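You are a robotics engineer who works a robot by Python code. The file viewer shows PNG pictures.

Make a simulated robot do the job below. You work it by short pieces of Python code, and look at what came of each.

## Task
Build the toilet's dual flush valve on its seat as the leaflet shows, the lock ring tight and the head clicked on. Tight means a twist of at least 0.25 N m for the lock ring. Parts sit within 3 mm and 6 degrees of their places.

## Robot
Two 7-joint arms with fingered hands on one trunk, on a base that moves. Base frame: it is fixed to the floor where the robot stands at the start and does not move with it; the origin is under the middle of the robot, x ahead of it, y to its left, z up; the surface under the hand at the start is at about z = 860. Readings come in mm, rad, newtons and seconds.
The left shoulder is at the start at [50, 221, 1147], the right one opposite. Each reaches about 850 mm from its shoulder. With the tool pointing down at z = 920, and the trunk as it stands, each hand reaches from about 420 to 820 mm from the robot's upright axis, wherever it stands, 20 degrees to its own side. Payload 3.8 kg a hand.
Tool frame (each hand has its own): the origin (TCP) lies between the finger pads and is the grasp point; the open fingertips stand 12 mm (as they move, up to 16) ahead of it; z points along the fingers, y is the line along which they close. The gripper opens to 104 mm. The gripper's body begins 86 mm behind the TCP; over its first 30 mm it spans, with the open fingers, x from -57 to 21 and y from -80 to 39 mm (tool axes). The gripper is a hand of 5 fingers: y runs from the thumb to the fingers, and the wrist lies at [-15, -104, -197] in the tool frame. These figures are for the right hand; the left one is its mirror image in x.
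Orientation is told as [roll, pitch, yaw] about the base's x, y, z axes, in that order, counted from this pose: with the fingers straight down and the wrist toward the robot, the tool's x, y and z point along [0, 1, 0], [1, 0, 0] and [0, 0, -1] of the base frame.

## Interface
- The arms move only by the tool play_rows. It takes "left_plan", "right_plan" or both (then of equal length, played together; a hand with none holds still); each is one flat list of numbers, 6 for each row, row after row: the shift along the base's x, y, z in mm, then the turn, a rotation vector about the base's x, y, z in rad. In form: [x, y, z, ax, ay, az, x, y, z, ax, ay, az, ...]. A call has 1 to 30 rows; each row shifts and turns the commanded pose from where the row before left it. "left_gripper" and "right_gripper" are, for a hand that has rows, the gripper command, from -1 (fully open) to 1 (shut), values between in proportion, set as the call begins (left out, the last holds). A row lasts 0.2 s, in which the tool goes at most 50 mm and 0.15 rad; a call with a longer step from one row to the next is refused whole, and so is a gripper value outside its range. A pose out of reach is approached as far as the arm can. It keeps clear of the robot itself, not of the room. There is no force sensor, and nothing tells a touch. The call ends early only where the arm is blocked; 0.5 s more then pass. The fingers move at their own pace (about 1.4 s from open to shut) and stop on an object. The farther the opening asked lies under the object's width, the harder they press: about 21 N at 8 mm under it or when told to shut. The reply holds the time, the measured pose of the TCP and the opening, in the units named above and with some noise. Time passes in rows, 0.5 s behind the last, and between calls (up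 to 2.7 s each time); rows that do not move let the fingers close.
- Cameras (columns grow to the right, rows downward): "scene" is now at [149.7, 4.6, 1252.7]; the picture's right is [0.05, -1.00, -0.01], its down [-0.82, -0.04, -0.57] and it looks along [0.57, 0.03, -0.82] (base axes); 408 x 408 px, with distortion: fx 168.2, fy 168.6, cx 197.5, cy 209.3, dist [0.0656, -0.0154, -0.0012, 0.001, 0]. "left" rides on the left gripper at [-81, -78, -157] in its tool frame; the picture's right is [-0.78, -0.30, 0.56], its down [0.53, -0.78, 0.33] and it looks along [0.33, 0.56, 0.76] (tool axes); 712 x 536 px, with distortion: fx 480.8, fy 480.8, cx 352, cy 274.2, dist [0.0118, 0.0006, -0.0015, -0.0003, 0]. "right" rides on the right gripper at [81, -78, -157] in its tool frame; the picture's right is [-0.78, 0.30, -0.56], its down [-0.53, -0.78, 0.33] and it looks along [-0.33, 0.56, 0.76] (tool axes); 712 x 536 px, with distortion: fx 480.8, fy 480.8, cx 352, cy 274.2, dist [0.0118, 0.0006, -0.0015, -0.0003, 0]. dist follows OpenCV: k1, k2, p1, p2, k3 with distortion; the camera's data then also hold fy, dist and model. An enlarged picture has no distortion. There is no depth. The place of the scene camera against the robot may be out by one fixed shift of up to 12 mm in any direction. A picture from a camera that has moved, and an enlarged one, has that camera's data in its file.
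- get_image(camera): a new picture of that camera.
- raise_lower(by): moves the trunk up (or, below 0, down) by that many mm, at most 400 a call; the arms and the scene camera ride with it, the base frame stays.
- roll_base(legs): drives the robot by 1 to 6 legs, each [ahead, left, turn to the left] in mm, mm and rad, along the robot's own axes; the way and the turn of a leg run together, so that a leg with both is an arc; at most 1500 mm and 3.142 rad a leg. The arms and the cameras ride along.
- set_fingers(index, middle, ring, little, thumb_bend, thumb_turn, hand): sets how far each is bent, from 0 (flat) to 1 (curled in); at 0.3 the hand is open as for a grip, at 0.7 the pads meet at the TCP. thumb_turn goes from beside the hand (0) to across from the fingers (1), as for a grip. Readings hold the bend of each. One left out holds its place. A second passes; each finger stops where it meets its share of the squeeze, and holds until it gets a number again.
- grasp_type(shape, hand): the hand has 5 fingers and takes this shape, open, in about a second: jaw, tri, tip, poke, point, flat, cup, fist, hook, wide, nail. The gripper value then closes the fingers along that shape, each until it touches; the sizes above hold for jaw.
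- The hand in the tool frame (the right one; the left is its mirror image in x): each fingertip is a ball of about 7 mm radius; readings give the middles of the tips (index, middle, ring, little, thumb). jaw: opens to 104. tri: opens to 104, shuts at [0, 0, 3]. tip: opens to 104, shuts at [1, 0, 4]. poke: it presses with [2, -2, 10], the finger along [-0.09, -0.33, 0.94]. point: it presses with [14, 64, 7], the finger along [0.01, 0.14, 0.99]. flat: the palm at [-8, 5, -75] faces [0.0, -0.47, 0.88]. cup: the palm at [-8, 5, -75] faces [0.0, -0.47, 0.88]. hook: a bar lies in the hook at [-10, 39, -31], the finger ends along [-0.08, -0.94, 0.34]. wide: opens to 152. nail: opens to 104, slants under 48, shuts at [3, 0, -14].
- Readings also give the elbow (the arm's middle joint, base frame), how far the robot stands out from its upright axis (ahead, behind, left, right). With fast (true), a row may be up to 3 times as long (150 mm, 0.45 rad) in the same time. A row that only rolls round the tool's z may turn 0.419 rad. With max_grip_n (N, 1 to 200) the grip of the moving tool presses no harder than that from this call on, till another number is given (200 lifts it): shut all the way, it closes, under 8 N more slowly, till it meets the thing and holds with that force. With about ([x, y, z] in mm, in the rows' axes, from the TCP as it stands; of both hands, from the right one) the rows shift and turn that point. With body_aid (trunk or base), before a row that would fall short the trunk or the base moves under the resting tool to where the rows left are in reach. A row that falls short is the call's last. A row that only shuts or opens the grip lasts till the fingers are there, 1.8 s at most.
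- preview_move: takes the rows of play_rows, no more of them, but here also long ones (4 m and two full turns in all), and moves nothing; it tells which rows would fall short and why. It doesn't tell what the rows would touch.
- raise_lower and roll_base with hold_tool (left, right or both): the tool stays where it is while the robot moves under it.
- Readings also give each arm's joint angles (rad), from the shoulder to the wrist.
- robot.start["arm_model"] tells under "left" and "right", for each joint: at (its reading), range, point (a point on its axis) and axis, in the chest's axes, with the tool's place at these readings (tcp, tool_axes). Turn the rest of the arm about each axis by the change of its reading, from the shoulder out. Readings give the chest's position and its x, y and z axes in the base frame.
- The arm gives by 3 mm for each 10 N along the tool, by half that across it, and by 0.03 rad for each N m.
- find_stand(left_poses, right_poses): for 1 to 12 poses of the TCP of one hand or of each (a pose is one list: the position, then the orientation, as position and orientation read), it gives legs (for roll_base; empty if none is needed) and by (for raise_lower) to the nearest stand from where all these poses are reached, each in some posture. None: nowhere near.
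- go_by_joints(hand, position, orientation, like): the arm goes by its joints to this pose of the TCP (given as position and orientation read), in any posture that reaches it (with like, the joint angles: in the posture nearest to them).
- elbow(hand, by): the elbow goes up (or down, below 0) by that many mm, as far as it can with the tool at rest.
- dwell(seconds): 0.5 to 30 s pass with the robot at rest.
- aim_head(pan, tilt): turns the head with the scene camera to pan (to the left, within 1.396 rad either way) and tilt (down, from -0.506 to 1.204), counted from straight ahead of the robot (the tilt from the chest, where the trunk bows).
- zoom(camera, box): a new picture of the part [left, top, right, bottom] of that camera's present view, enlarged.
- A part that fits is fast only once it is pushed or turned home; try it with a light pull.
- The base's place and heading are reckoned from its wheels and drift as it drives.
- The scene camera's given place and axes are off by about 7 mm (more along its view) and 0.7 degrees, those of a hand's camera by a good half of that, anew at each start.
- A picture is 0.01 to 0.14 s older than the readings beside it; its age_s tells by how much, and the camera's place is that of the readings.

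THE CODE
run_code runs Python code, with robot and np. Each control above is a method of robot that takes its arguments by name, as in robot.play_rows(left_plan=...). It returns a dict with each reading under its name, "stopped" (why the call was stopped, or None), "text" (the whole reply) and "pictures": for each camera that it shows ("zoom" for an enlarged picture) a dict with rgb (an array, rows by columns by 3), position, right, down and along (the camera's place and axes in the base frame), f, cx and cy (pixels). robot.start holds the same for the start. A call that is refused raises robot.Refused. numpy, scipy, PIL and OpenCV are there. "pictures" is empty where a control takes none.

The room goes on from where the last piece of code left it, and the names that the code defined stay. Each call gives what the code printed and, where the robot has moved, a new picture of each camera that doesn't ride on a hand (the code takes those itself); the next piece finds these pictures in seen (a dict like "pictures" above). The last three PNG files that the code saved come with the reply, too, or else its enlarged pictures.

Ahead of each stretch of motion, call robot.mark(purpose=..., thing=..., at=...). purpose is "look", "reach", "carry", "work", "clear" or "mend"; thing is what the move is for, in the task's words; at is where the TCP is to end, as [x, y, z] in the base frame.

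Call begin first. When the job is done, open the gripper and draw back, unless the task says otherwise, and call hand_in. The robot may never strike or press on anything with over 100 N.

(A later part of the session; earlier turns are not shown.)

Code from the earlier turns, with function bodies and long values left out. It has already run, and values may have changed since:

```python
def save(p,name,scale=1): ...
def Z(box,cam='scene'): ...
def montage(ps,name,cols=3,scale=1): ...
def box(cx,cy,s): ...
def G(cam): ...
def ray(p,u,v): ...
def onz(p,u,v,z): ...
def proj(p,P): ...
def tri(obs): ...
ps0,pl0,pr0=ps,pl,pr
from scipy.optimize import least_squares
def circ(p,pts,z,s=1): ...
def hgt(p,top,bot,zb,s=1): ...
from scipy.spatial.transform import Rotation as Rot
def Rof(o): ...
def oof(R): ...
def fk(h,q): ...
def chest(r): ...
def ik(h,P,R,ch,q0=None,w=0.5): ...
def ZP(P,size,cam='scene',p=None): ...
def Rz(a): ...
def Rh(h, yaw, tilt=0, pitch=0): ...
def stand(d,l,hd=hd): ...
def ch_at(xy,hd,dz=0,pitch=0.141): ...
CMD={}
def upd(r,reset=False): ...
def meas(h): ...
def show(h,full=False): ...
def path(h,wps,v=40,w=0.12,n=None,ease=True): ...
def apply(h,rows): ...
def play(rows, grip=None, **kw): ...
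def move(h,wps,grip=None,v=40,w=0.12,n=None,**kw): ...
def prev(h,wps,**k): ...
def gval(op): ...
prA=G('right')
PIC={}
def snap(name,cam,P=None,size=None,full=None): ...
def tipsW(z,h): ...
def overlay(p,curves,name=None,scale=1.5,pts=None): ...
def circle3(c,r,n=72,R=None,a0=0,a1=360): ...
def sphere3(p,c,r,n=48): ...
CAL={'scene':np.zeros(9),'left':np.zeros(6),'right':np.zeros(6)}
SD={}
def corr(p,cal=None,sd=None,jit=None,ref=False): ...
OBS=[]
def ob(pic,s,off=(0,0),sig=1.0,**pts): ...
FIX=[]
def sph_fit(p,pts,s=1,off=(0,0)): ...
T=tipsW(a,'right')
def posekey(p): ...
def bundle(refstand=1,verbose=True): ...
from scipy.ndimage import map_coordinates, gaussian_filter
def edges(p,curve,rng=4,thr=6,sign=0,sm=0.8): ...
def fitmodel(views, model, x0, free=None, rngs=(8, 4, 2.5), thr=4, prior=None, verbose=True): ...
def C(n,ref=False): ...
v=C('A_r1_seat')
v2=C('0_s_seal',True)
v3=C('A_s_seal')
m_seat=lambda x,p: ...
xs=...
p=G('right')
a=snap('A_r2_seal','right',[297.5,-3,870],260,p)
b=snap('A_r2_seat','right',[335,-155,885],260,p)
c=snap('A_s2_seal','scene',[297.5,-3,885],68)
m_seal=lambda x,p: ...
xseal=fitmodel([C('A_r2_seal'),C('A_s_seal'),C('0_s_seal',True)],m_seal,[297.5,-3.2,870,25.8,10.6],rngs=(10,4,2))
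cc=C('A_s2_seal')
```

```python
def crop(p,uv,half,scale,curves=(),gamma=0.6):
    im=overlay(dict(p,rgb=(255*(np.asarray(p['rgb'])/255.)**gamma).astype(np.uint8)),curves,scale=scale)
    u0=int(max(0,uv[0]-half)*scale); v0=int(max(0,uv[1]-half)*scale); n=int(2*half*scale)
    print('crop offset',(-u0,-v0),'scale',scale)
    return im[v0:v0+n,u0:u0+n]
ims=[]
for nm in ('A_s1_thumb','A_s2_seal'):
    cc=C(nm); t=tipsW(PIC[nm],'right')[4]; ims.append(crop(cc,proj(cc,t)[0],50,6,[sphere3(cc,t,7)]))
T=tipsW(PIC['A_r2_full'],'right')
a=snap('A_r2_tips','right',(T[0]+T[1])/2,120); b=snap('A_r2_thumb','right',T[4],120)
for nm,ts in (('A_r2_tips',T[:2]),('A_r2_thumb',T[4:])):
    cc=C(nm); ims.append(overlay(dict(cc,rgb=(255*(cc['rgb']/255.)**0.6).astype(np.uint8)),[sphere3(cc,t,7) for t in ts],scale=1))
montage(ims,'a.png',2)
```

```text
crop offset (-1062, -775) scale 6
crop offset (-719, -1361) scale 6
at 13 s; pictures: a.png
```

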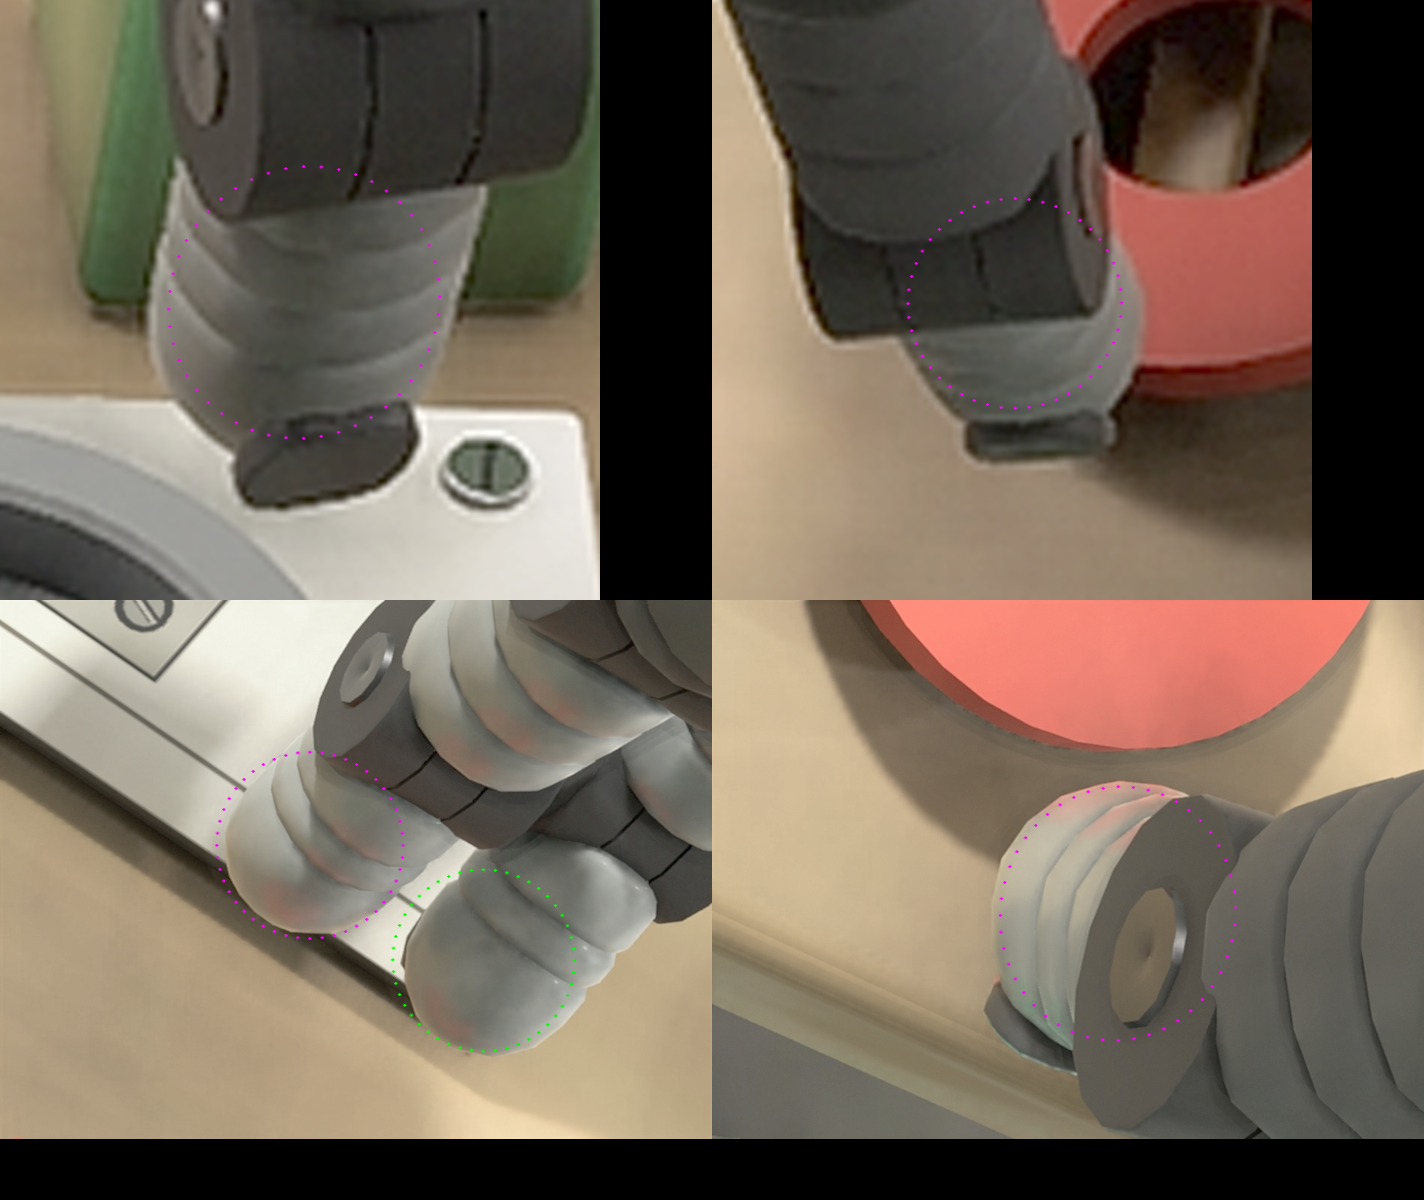

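```python
FIX.append(('A_s1_thumb',tipsW(PIC['A_s1_thumb'],'right')[4],(293+1062)/6-0.4,(328+775)/6-0.4,2.5))
FIX.append(('A_s2_seal',tipsW(PIC['A_s2_seal'],'right')[4],(1025-712+719)/6-0.4,(318+1361)/6-0.4,2.0))
T=tipsW(PIC['A_r2_full'],'right')
FIX+= [('A_r2_tips',T[0],315,243,8),('A_r2_tips',T[1],491,366,8),('A_r2_thumb',T[4],1117-712,312,10)]
def obs_circle(name,pics,model,x,sig=0.7,rngs=(5,2)):
    for n in pics:
        v=C(n,True); xx=fitmodel([v],model,x,free=[0,1,2],rngs=rngs,verbose=False)
        u=proj(v,xx[:3])[0]; OBS.append((n,name,u[0],u[1],sig))
obs_circle('seal0',['A_r2_seal','A_s_seal','0_s_seal'],m_seal,xseal)
obs_circle('seat',['A_r1_seat','A_s_seat','0_s_seat2','0_s_seat3'],m_seat,xs,rngs=(2,1.5))
ob('A_r2_full',1.5,sig=0.7,Gr=(937,275))
X=bundle()
```

```text
scene [  4.29  -4.75  12.43   4.25  -5.7  -11.22   5.97   3.29  -1.36] +- [1.2 3.3 2.9 2.1 2.5 1.7 1.5 1.6 4.2]
left [-0.  0.  0.  0.  0.  0.] +- [2.5 2.5 4.  5.  5.  5. ]
right [-2.78 -2.64 -1.49  1.01 -2.45 -4.08] +- [0.5 0.7 1.1 3.  2.2 1.4]
{0: array([ 0.49, -1.18,  1.21]), 1: array([0., 0., 0.])}
Bl [ 525.83 -277.59  907.29] +- [1.1 1.  1.5]
Gr [ 532.97 -238.08  907.24] +- [1.  1.  1.1]
K1 [ 570.61 -139.92  863.81] +- [1.1 1.  1.2]
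K2 [ 533.03 -133.08  863.84] +- [1.1 0.9 1.2]
K3 [ 500.22 -306.25  863.82] +- [1.1 1.1 1.2]
K4 [ 537.99 -314.    863.82] +- [1.2 1.1 1.2]
P1 [ 394.24 -113.79  879.34] +- [1.  0.7 1.3]
P2 [ 375.37 -214.3   879.34] +- [1.  0.9 1.3]
P3 [ 274.91 -195.21  879.34] +- [0.7 0.8 1.3]
P4 [293.91 -94.81 879.34] +- [0.7 0.6 1.3]
T [ 544.08 -178.95 1017.05] +- [0.9 0.8 1. ]
seal0 [296.38  -2.87 873.03] +- [0.6 0.6 1.1]
seat [ 334.44 -154.46  900.64] +- [0.8 0.7 1.3]
rms 0.5758647417075835
  big ('A_r_full', 'T') [2.81 0.84]
  big ('0_r_full', 'T') [-2.11 -0.33]
  big ('0_r_full', 'Gr') [1.91 0.78]
at 13 s; pictures: none, as the robot has not moved
```

```python
def hold(h,grip,n=1,**kw):
    r=play({h:np.zeros((n,6))},{h:grip},**kw); show(h,True); return r
robot.mark(purpose='reach',thing='the red seal',at=[296,-2,876])
move('right',[([295.4,-2.8,876],None)],grip=gval(63),v=12,n=4)
show('right',True)
a=snap('t','right',[296.4,-3,873],300); save(overlay(C('t'),m_seal([*X['seal0'],25.5,10.5],None)+[sphere3(C('t'),t,7) for t in tipsW(a,'right')[[0,1,4]]],scale=1) if False else a,'a.png',1.3)
```

```text
TEXT: ["right joints allow a turn about the tool's z of: [1.571, -4.189]"]
right t 14.0 pos [296.8  -0.3 876.7] ori [-0.002, -0.001, -0.196] open 61.3 | meas-cmd [1.4 2.5 0.7] [-2. -1.  4.]
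right t 14.0 pos [296.8  -0.3 876.7] ori [-0.002, -0.001, -0.196] open 61.3 | meas-cmd [1.4 2.5 0.7] [-2. -1.  4.]
  tips [[9.6, 38.1, 4.2], [-9.3, 39.0, 3.0], [-25.1, -6.6, -54.8], [-36.1, -7.5, -61.8], [0.1, -38.6, 3.2]] bend [0.46, 0.46, 0.95, 0.96, 0.47, 0.99] 
  q [1.37, 0.171, -1.504, 1.878, 0.597, -1.716, 1.588] elbow [134.2, -317.6, 1050.4] chest [-128.7, -17.4, 1151.9] [0.9698, -0.1983, -0.1419] base [-141.5, -16.0, -0.199]
at 14 s; pictures: scene, a.png
```

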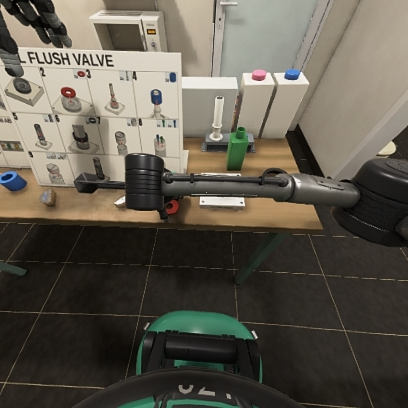

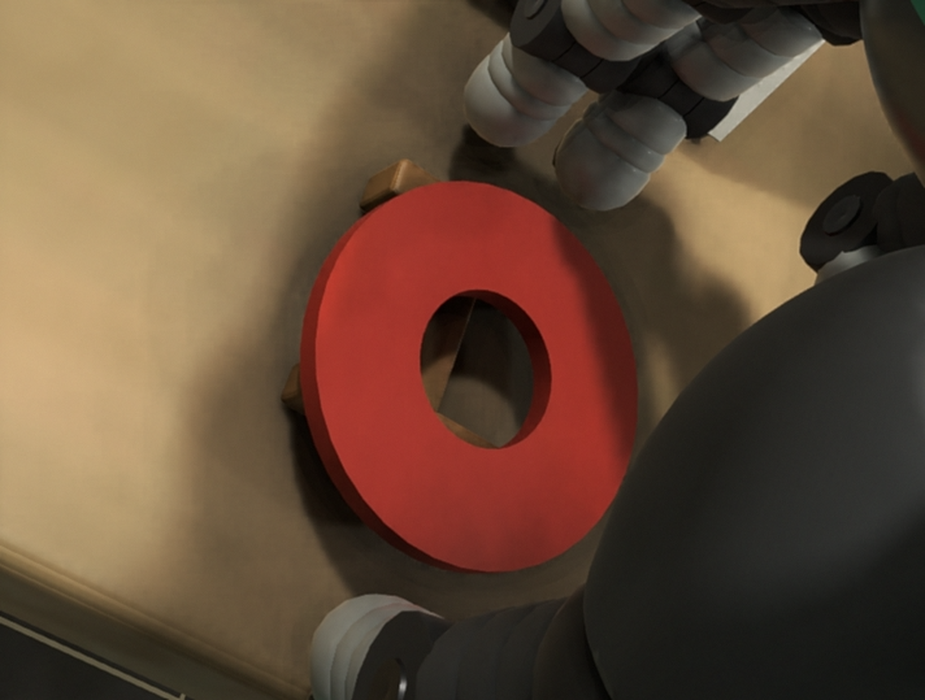

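```python
def nudge(h,d,dr=None,n=2,grip=None,**kw):
    rows=np.tile(np.r_[np.array(d,float),np.zeros(3) if dr is None else dr]/n,(n,1))
    r=play({h:rows},None if grip is None else {h:grip},**kw); show(h); return r
def to(h,P,R=None,n=2,grip=None,**kw):
    Pm,Rm=meas(h)
    return nudge(h,np.array(P)-Pm,None if R is None else Rot.from_matrix(R@Rm.T).as_rotvec(),n,grip,**kw)
to('right',[295.7,-2.5,875.5],n=1)
hold('right',gval(40),max_grip_n=8)
a=snap('t','right',[296.4,-3,873],300); save(a,'a.png',1.3)
```

```text
TEXT: ["right joints allow a turn about the tool's z of: [1.571, -4.189]"]
right t 14.6 pos [295.4  -2.7 877.3] ori [-0.002, -0.001, -0.196] open 62.9 | meas-cmd [1.1 2.3 2.5] [-2. -1.  4.]
TEXT: ["right joints allow a turn about the tool's z of: [1.571, -4.189]"]
right t 15.9 pos [295.4  -2.5 877.3] ori [-0.002, -0.001, -0.196] open 44.0 | meas-cmd [1.1 2.5 2.5] [-2. -1.  4.]
  tips [[8.4, 28.4, 3.8], [-8.8, 29.6, 4.9], [-24.8, -6.7, -59.7], [-35.9, -7.4, -65.8], [-0.4, -31.6, 3.0]] bend [0.53, 0.53, 0.98, 0.99, 0.53, 1.0] 
  q [1.368, 0.178, -1.504, 1.885, 0.595, -1.717, 1.588] elbow [132.7, -322.5, 1048.7] chest [-128.7, -17.4, 1151.9] [0.9698, -0.1983, -0.142] base [-141.5, -16.0, -0.199]
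at 16 s; pictures: scene, a.png
```

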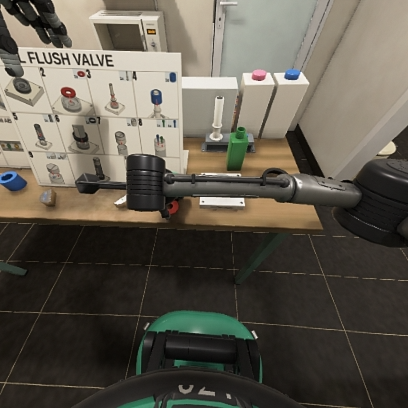

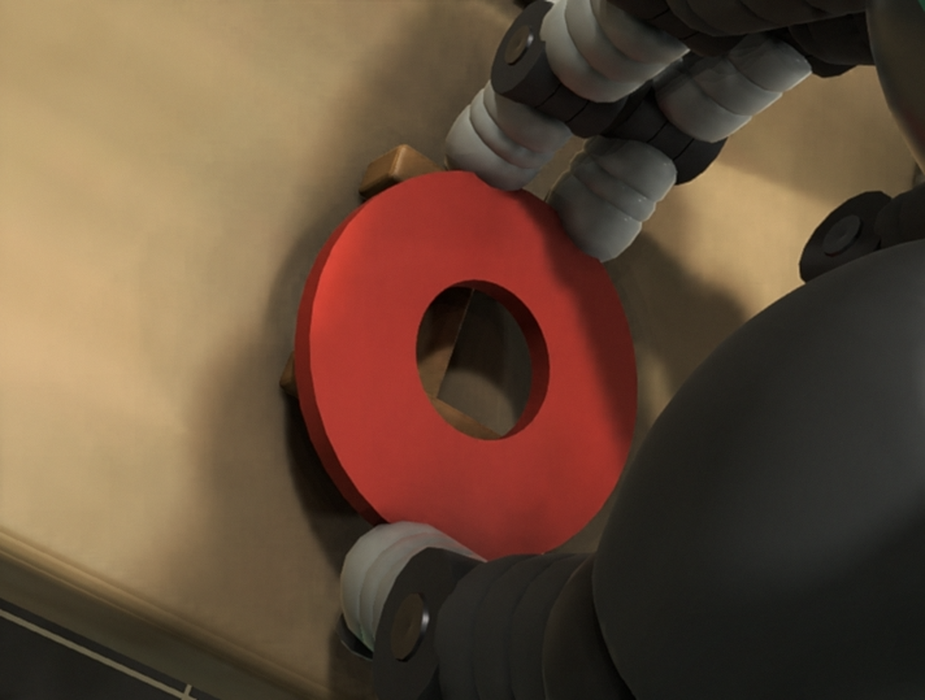

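```python
robot.mark(purpose='carry',thing='the red seal',at=[334,-154,912])
nudge('right',[0,0,24],n=3)
show('right',True)
a=snap('t','right',meas('right')[0],300); save(a,'a.png',1.3)
```

```text
TEXT: ["right joints allow a turn about the tool's z of: [1.571, -4.189]"]
right t 16.9 pos [295.5  -2.7 899.6] ori [-0.002, -0.001, -0.196] open 44.3 | meas-cmd [1.2 2.3 0.8] [-2. -1.  4.]
right t 16.9 pos [295.5  -2.7 899.6] ori [-0.002, -0.001, -0.196] open 44.3 | meas-cmd [1.2 2.3 0.8] [-2. -1.  4.]
  tips [[8.1, 29.5, 4.9], [-8.8, 29.6, 4.9], [-24.6, -4.3, -64.6], [-37.4, -6.3, -69.6], [-0.4, -31.6, 3.0]] bend [0.53, 0.53, 1.0, 1.0, 0.53, 1.0] 
  q [1.393, 0.173, -1.463, 1.901, 0.628, -1.758, 1.571] elbow [133.8, -322.7, 1056.4] chest [-128.8, -17.3, 1151.9] [0.9698, -0.1983, -0.1419] base [-141.5, -16.0, -0.199]
at 17 s; pictures: scene, a.png
```

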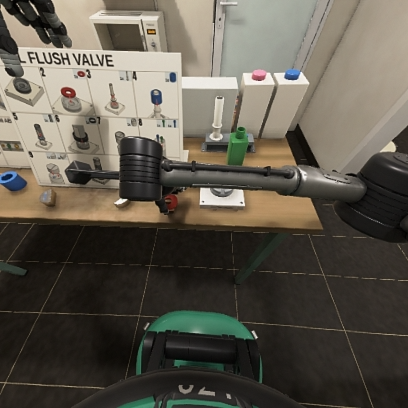

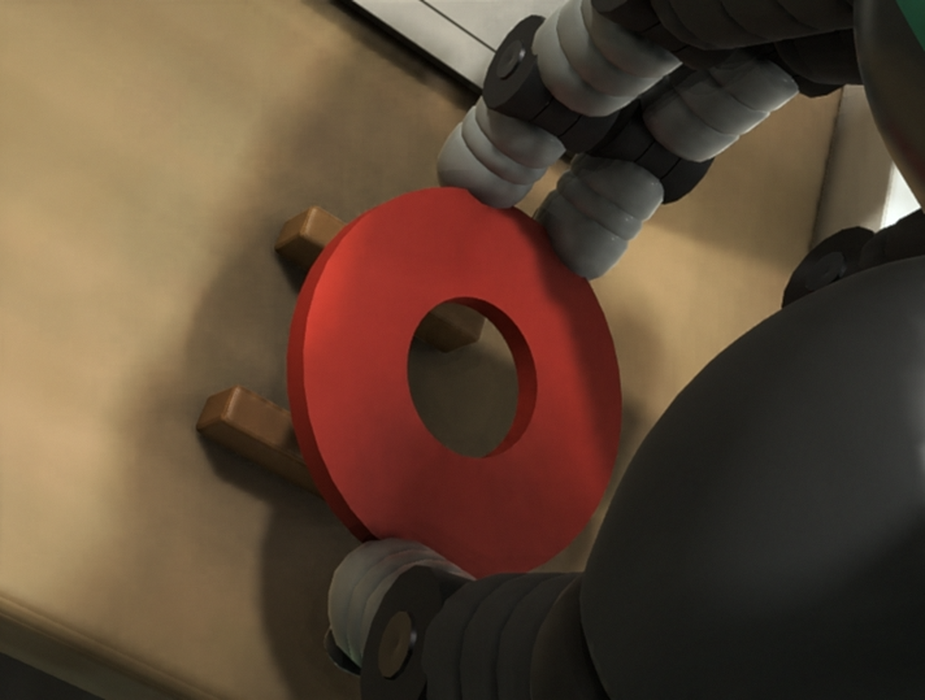

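```python
def Rt(x): return Rot.from_rotvec([x[0],x[1],0]).as_matrix()
def m_seal5(x,p):
    R=Rt(x[3:5]); return [circle3(x[:3],25.5,72,R),circle3(x[:3],10.46,48,R)]
v=C('t')
def init5(v,sets,x0,s=1):
    # sets: list of (radius, dz, [pixels]) ; fits centre and tilt of coaxial circles
    def f(x):
        R=Rt(x[3:5]); r=[]
        for rad,dz,pts in sets:
            c=x[:3]+R[:,2]*dz
            for u,w in pts:
                o,d=ray(v,(u+.5)/s-.5,(w+.5)/s-.5); t=((c-o)@R[:,2])/(d@R[:,2]); r.append(np.linalg.norm(o+t*d-c)-rad)
        return np.r_[r,0.01*x[3:5]]
    q=least_squares(f,x0); print('init',q.x,np.abs(q.fun).max().round(2)); return q.x
x=init5(v,[(25.5,0,[(303,370),(440,187),(621,410),(590,290),(350,230),(385,535),(560,550)]),(10.46,0,[(407,370),(460,296),(537,385),(485,458)])],[296,-3,895,0,0],1.3)
x=fitmodel([v],m_seal5,x,rngs=(4,2))
P,R=meas('right'); print('in tool',R.T@(x[:3]-P),'tilt deg',np.degrees(x[3:5]))
overlay(v,m_seal5(x,None),'a.png',1.3);
```

```text
init [296.25  -3.91 894.85   0.03   0.02] 0.38
fit [295.63  -3.35 895.86   0.04  -0.01] n 101 med 0.1
in tool [-0.6   0.25  3.74] tilt deg [ 2.01 -0.65]
at 17 s; pictures: a.png
```

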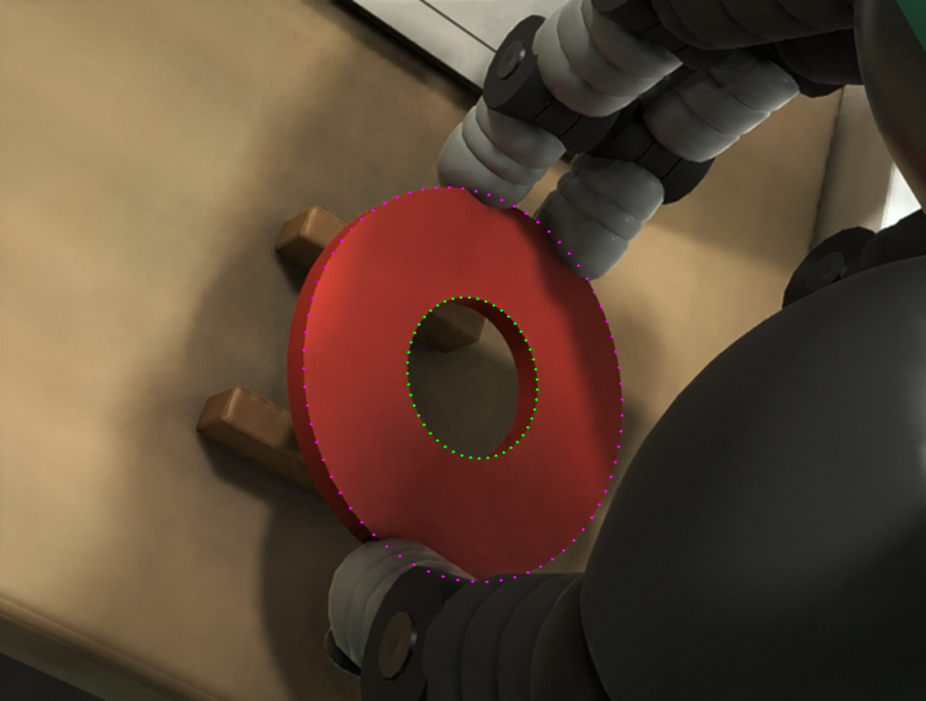

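```python
def off(h): return meas(h)[0]-CMD[h][0]
o=off('right')
Rr=Rot.from_rotvec([-0.03,0.008,0]).as_matrix()@CMD['right'][1]
move('right',[([305,-40,925],None),(np.array([334.3,-153.9,921])-o,Rr)],v=35)
def look2(tag,P,h='right',sz=330):
    a=snap(tag+'_h',h,P,sz); b=snap(tag+'_s','scene',P,68); return corr(a),corr(b)
vh,vs=look2('seal1',[334,-154,905])
P,R=meas('right'); c=P+R@np.array([-0.6,0.25,3.74]); print(c)
xs=np.array([*X['seat'],33.55,27.2,891.6,11.65])
montage([overlay(v,m_seal5(np.r_[c,0,0],None)+m_seat(xs,None)[:2],scale=s) for v,s in((vh,1.3),(vs,1.7))],'a.png',2)
```

```text
TEXT: ["right joints allow a turn about the tool's z of: [1.92, -3.84]"]
right t 18.7 pos [ 331.6 -154.9  921. ] ori [-0.028, -0.001, -0.194] open 44.5 | meas-cmd [-1.5  1.3  0.8] [ 2. -3.  6.]
[ 331.71 -155.64  917.28]
at 19 s; pictures: scene, a.png
```

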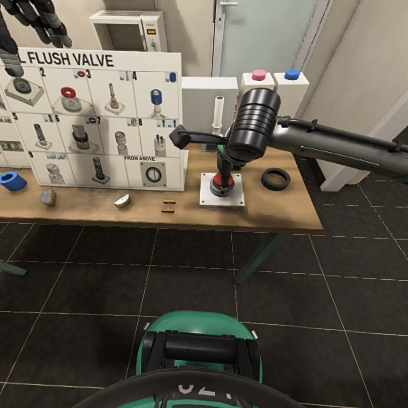

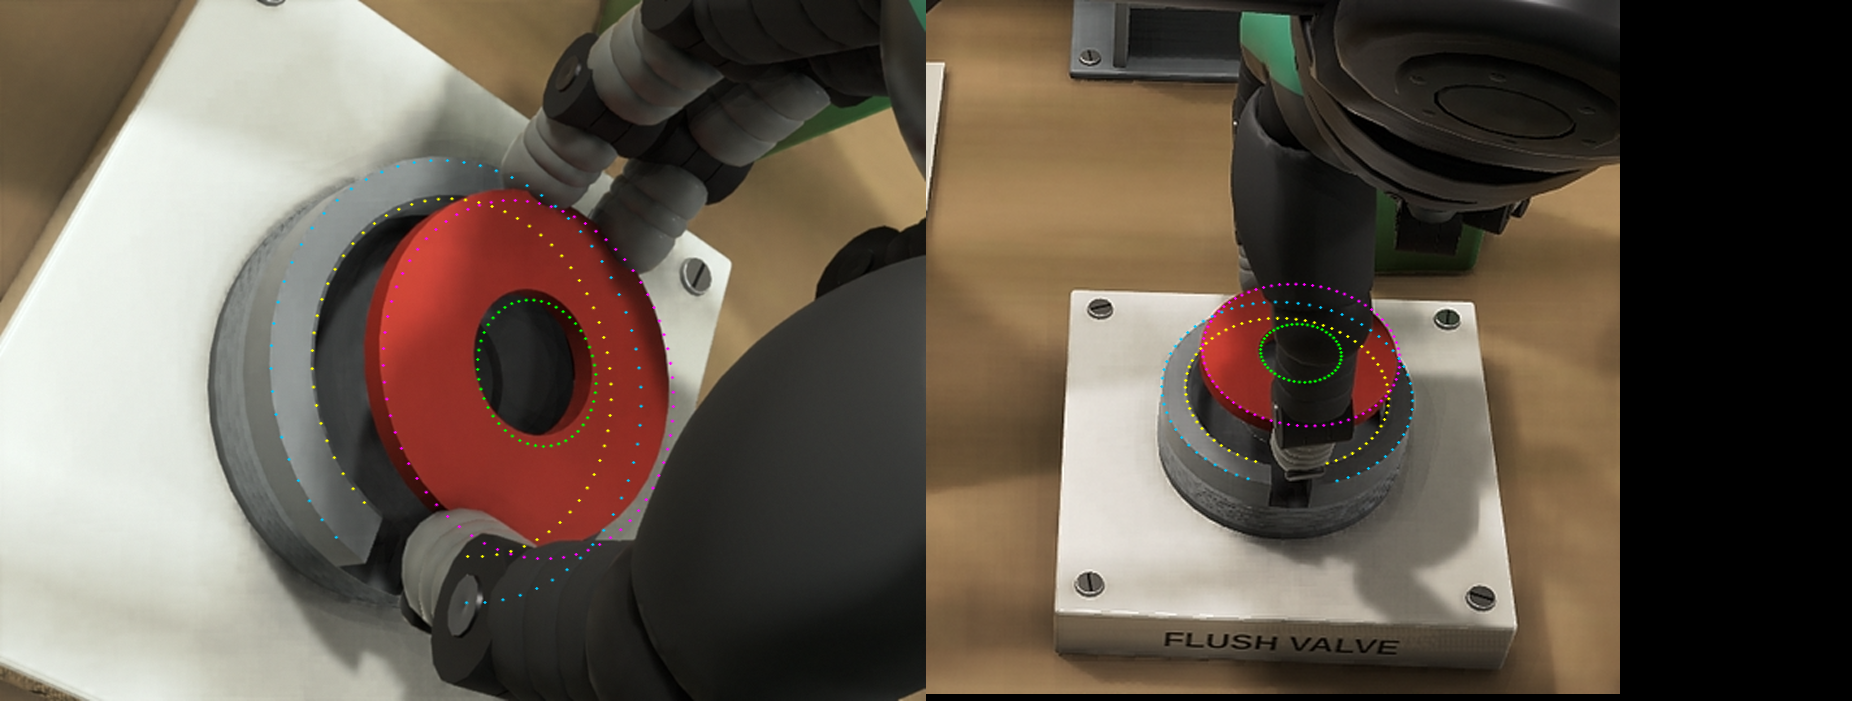

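```python
def m_seatL(x,p,arcs=((40,160),)):
    return [circle3(x[:3],r,40,a0=a0,a1=a1) for r in (33.55,27.2) for a0,a1 in arcs]
xsl=fitmodel([vh],m_seal5,np.r_[c+[1.5,0.5,0],0,0],rngs=(10,4,2))
xst=fitmodel([vh],m_seatL,X['seat'],free=[0,1],rngs=(5,2))
print('seal-seat',xsl[:3]-xst, 'in tool',R.T@(xsl[:3]-P))
print('cam in tool',R.T@(np.array(PIC['seal1_h']['position'])-P))
m_sealS=lambda x,p:[circle3(x[:3],25.5,30,a0=a0,a1=a1) for a0,a1 in((30,130),(-140,-80))]
m_seatS=lambda x,p:m_seatL(x,p,((70,155),(185,260)))
a=fitmodel([vs],m_sealS,xsl[:3],free=[0,1],rngs=(3,2)); b=fitmodel([vs],m_seatS,xst,free=[0,1],rngs=(3,2)); print('scene seal-seat',a-b)
montage([overlay(vh,m_seal5(xsl,None)+m_seatL(xst,None),scale=1.3),overlay(vs,m_sealS(a,None)+m_seatS(b,None),scale=1.7)],'a.png',2)
```

```text
fit [ 332.89 -154.46  917.62    0.01   -0.  ] n 103 med 0.13
fit [ 334.83 -154.17  900.64] n 62 med 0.17
seal-seat [-1.94 -0.29 16.98] in tool [0.77 1.18 3.36]
cam in tool [  81.8   -77.41 -157.03]
fit [ 331.75 -155.09  917.62] n 59 med 0.24
fit [ 334.29 -154.67  900.64] n 145 med 0.16
scene seal-seat [-2.55 -0.42 16.98]
at 19 s; pictures: a.png
```

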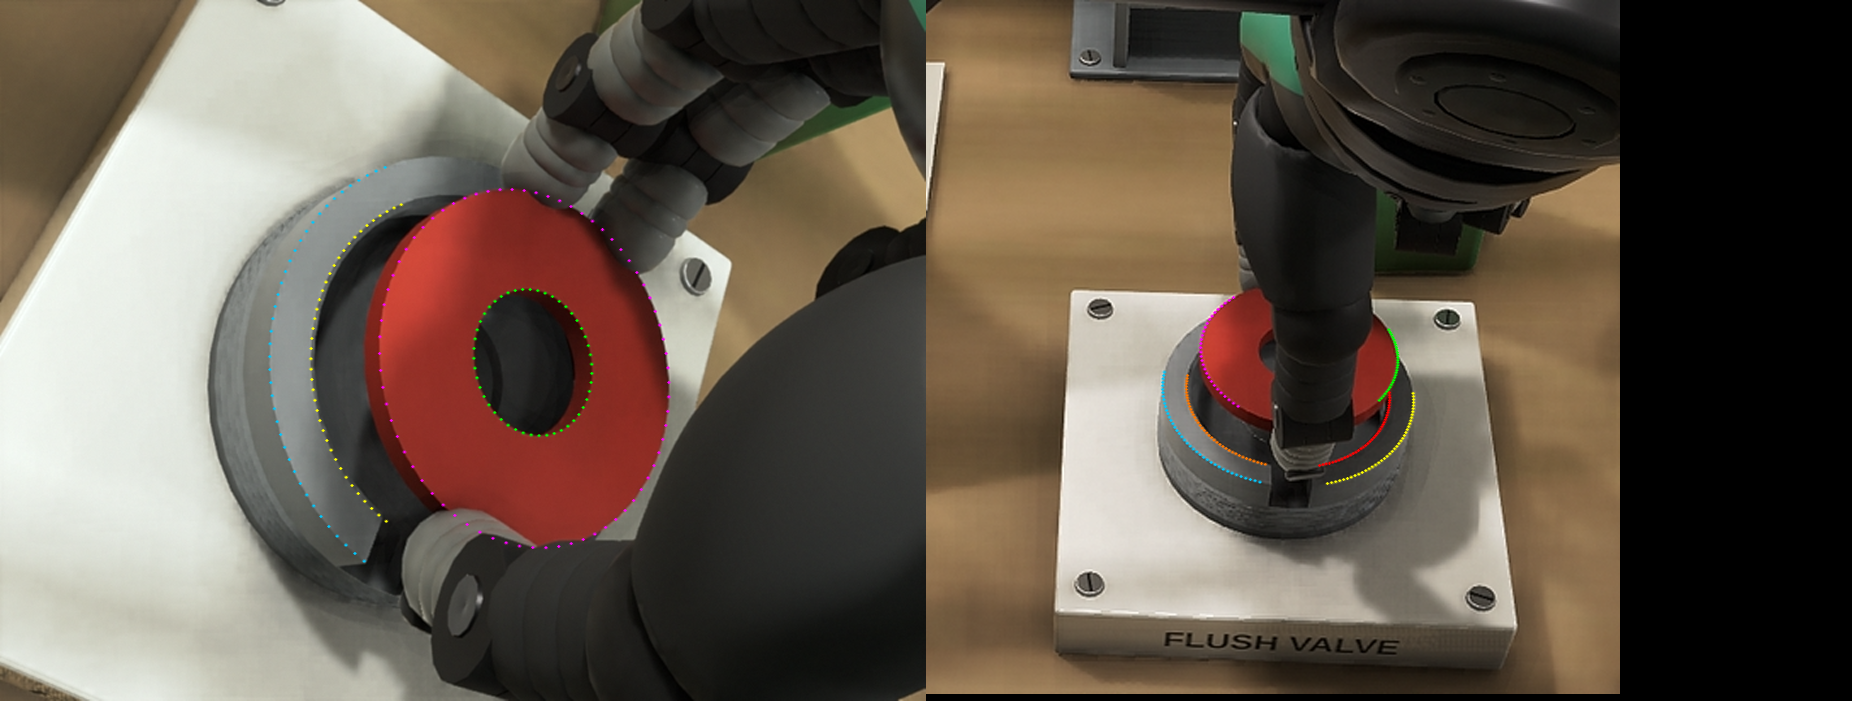

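```python
nudge('right',[2.2,0.35,-8.6],n=3)
def camtool(h,name='t'):
    P,R=meas(h); return R.T@(np.array(PIC[name]['position'])-P)
vh,vs=look2('seal2',[334,-154,905]); print(camtool('right','seal2_h'))
P,R=meas('right')
xsl=fitmodel([vh],m_seal5,np.r_[P+R@[0.2,0.7,3.4],0,0],rngs=(10,4,2))
xst=fitmodel([vh],m_seatL,X['seat'],free=[0,1],rngs=(5,2))
print('seal-seat',xsl[:3]-xst, 'in tool',R.T@(xsl[:3]-P))
a=fitmodel([vs],m_sealS,xsl[:3],free=[0,1],rngs=(3,2)); b=fitmodel([vs],m_seatS,xst,free=[0,1],rngs=(3,2)); print('scene seal-seat',a-b)
montage([overlay(vh,m_seal5(xsl,None)+m_seatL(xst,None),scale=1.3),overlay(vs,m_sealS(a,None)+m_seatS(b,None),scale=1.7)],'a.png',2)
```

```text
TEXT: ["right joints allow a turn about the tool's z of: [1.92, -3.84]"]
right t 19.5 pos [ 334.8 -154.1  914. ] ori [-0.029, -0.003, -0.196] open 44.4 | meas-cmd [-0.5   1.75  2.4 ] [ 1. -5.  4.]
[  81.83  -76.63 -156.67]
fit [ 336.34 -153.64  910.45    0.01   -0.  ] n 104 med 0.11
fit [ 334.98 -153.61  900.64] n 61 med 0.11
seal-seat [ 1.37 -0.03  9.81] in tool [0.86 1.41 3.53]
fit [ 335.63 -154.85  910.45] n 57 med 0.15
fit [ 334.33 -154.69  900.64] n 140 med 0.22
scene seal-seat [ 1.3  -0.17  9.81]
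at 20 s; pictures: scene, a.png
```

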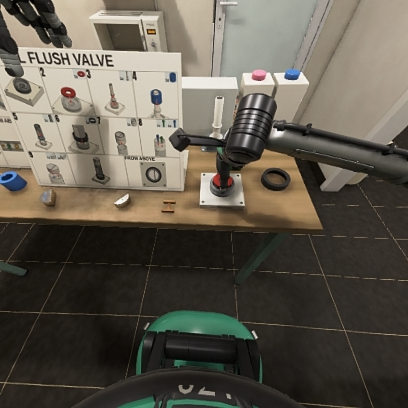

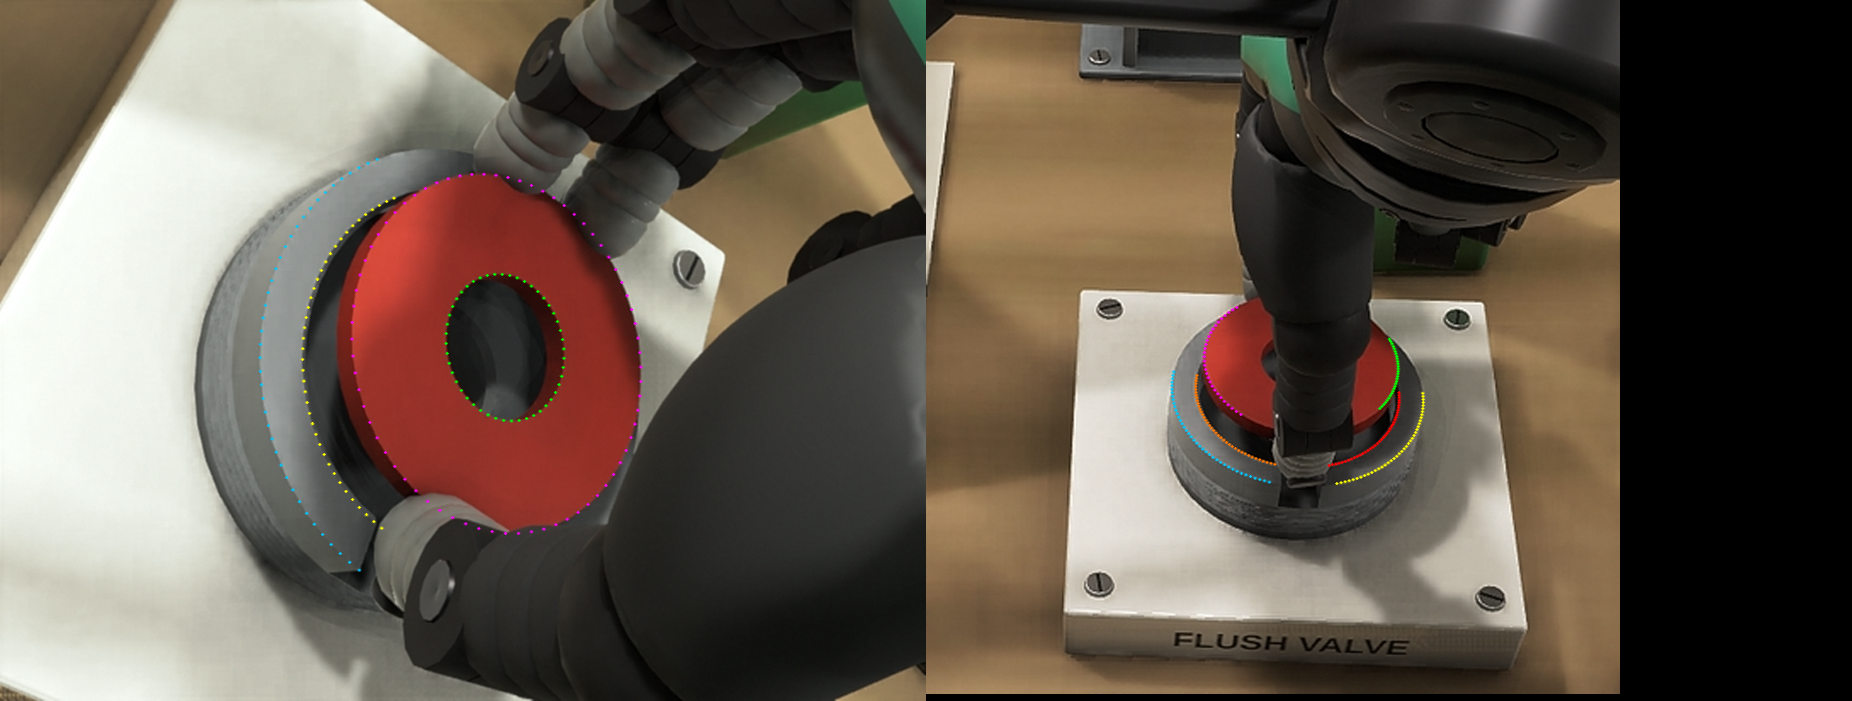

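```python
nudge('right',[-1.3,0.1,-2.0],n=2)
vh,vs=look2('seal3',[334,-154,905]); print(camtool('right','seal3_h'))
P,R=meas('right')
xsl=fitmodel([vh],m_seal5,np.r_[P+R@[0.5,1,3.4],0,0],rngs=(10,4,2))
xst=fitmodel([vh],m_seatL,X['seat'],free=[0,1],rngs=(5,2))
print('seal-seat',xsl[:3]-xst, 'in tool',R.T@(xsl[:3]-P))
a=fitmodel([vs],m_sealS,xsl[:3],free=[0,1],rngs=(3,2)); b=fitmodel([vs],m_seatS,xst,free=[0,1],rngs=(3,2)); print('scene seal-seat',a-b)
montage([overlay(vh,m_seal5(xsl,None)+m_seatL(xst,None),scale=1.3),overlay(vs,m_sealS(a,None)+m_seatS(b,None),scale=1.7)],'a.png',2)
```

```text
TEXT: ["right joints allow a turn about the tool's z of: [1.92, -3.84]"]
right t 20.0 pos [ 334.9 -154.   913.7] ori [-0.029, -0.004, -0.198] open 44.5 | meas-cmd [0.9  1.75 4.1 ] [ 1. -6.  2.]
[  80.58  -78.06 -156.42]
fit [ 335.62 -154.2   910.      0.01   -0.01] n 104 med 0.12
fit [ 334.01 -154.17  900.64] n 62 med 0.14
seal-seat [ 1.62 -0.04  9.36] in tool [0.05 0.73 3.71]
fit [ 335.97 -154.84  910.  ] n 56 med 0.19
fit [ 334.33 -154.74  900.64] n 128 med 0.22
scene seal-seat [ 1.64 -0.11  9.36]
at 20 s; pictures: scene, a.png
```

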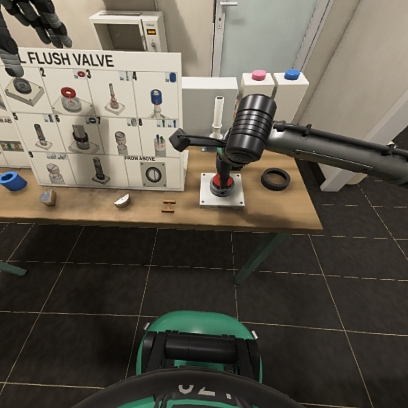

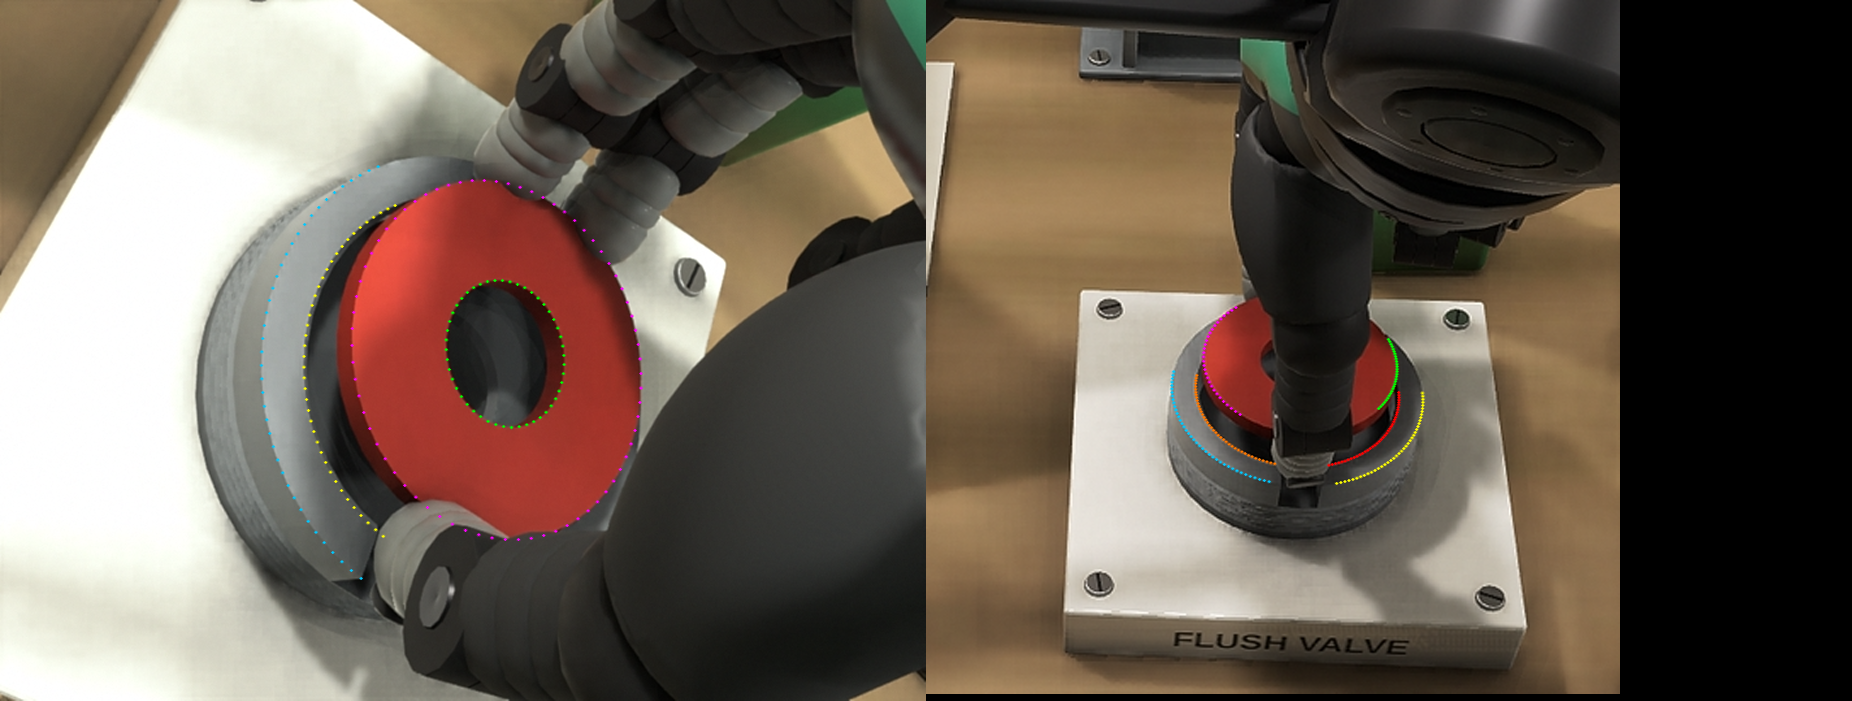

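```python
nudge('right',[0,0,4.0],n=2)
def sealcheck(tag):
    vh,vs=look2(tag,[334,-154,905])
    P,R=meas('right')
    xsl=fitmodel([vh],m_seal5,np.r_[P+R@[0.5,1,3.4],0,0],rngs=(10,4,2))
    xst=fitmodel([vh],m_seatL,X['seat'],free=[0,1],rngs=(5,2))
    print('seal-seat',xsl[:3]-xst, 'in tool',R.T@(xsl[:3]-P))
    a=fitmodel([vs],m_sealS,xsl[:3],free=[0,1],rngs=(3,2)); b=fitmodel([vs],m_seatS,xst,free=[0,1],rngs=(3,2)); print('scene seal-seat',a-b)
    montage([overlay(vh,m_seal5(xsl,None)+m_seatL(xst,None),scale=1),overlay(vs,m_sealS(a,None)+m_seatS(b,None),scale=1.3)],'a.png',2)
sealcheck('seal4')
```

```text
TEXT: ["right joints allow a turn about the tool's z of: [1.92, -3.84]"]
right t 20.8 pos [ 333.4 -154.6  915.5] ori [-0.027, -0.001, -0.198] open 44.5 | meas-cmd [-0.6   1.15  1.9 ] [ 3. -4.  2.]
fit [ 334.61 -154.35  911.91    0.02   -0.  ] n 105 med 0.12
fit [ 333.86 -154.26  900.64] n 58 med 0.11
seal-seat [ 0.75 -0.1  11.28] in tool [0.58 1.13 3.57]
fit [ 334.96 -154.93  911.91] n 58 med 0.19
fit [ 334.26 -154.68  900.64] n 136 med 0.14
scene seal-seat [ 0.7  -0.25 11.28]
at 21 s; pictures: scene, a.png
```

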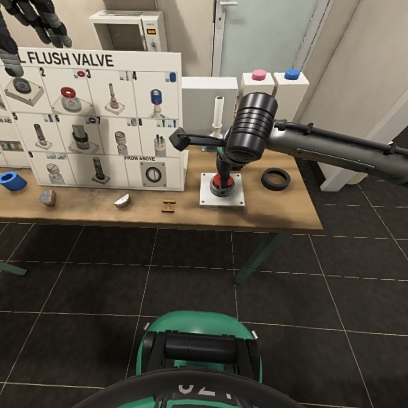

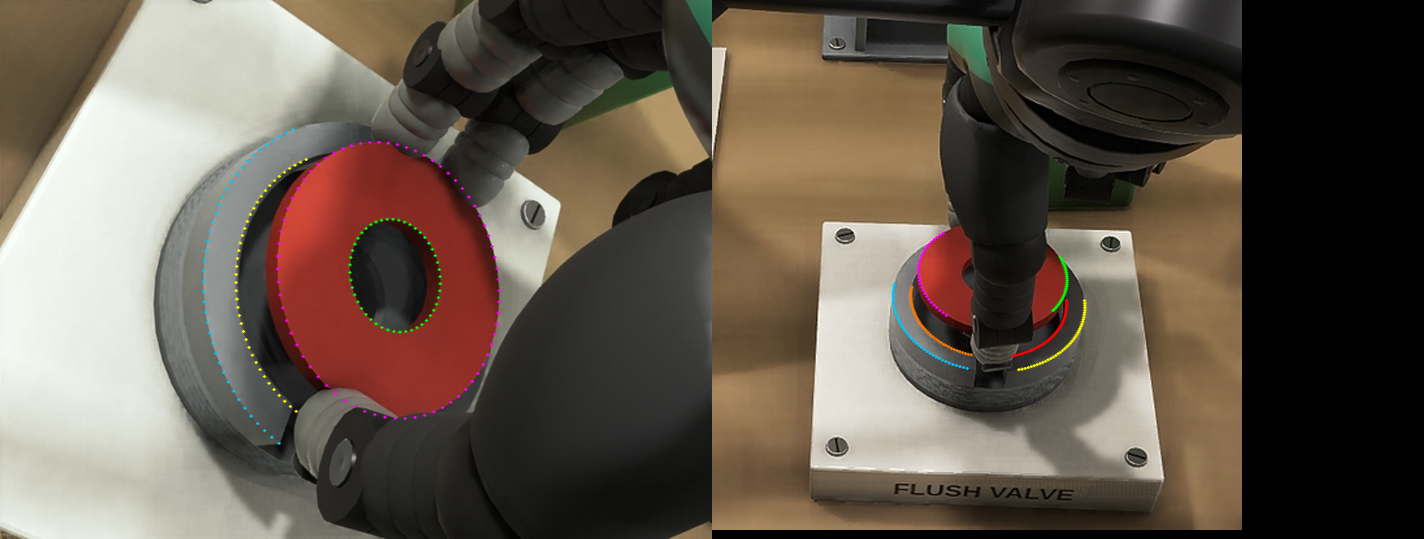

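```python
nudge('right',[-0.8,0.15,-1.0],n=1)
robot.mark(purpose='clear',thing='the red seal',at=[333,-154,915])
hold('right',gval(60))
vh,vs=look2('seal5',[334,-154,900])
montage([overlay(vh,[],scale=1),overlay(vs,[],scale=1.3)],'a.png',2)
```

```text
TEXT: ["right joints allow a turn about the tool's z of: [1.92, -3.84]"]
right t 21.4 pos [ 332.9 -154.3  914.2] ori [-0.027, -0.001, -0.198] open 44.5 | meas-cmd [-0.3  1.3  1.6] [ 3. -4.  2.]
TEXT: ["right joints allow a turn about the tool's z of: [1.92, -3.84]"]
right t 23.0 pos [ 332.9 -154.5  914.2] ori [-0.027, 0.001, -0.198] open 59.0 | meas-cmd [-0.3  1.1  1.6] [ 4. -2.  2.]
  tips [[9.4, 36.0, 3.7], [-8.9, 37.2, 3.7], [-26.1, -7.3, -57.6], [-36.4, -7.5, -63.8], [-0.2, -38.1, 3.4]] bend [0.47, 0.47, 0.96, 0.97, 0.47, 1.0] 
  q [1.403, 0.611, -1.361, 2.032, 0.717, -1.583, 1.314] elbow [76.3, -432.5, 1074.2] chest [-128.7, -17.4, 1151.9] [0.9698, -0.1983, -0.142] base [-141.5, -16.0, -0.199]
at 23 s; pictures: scene, a.png
```

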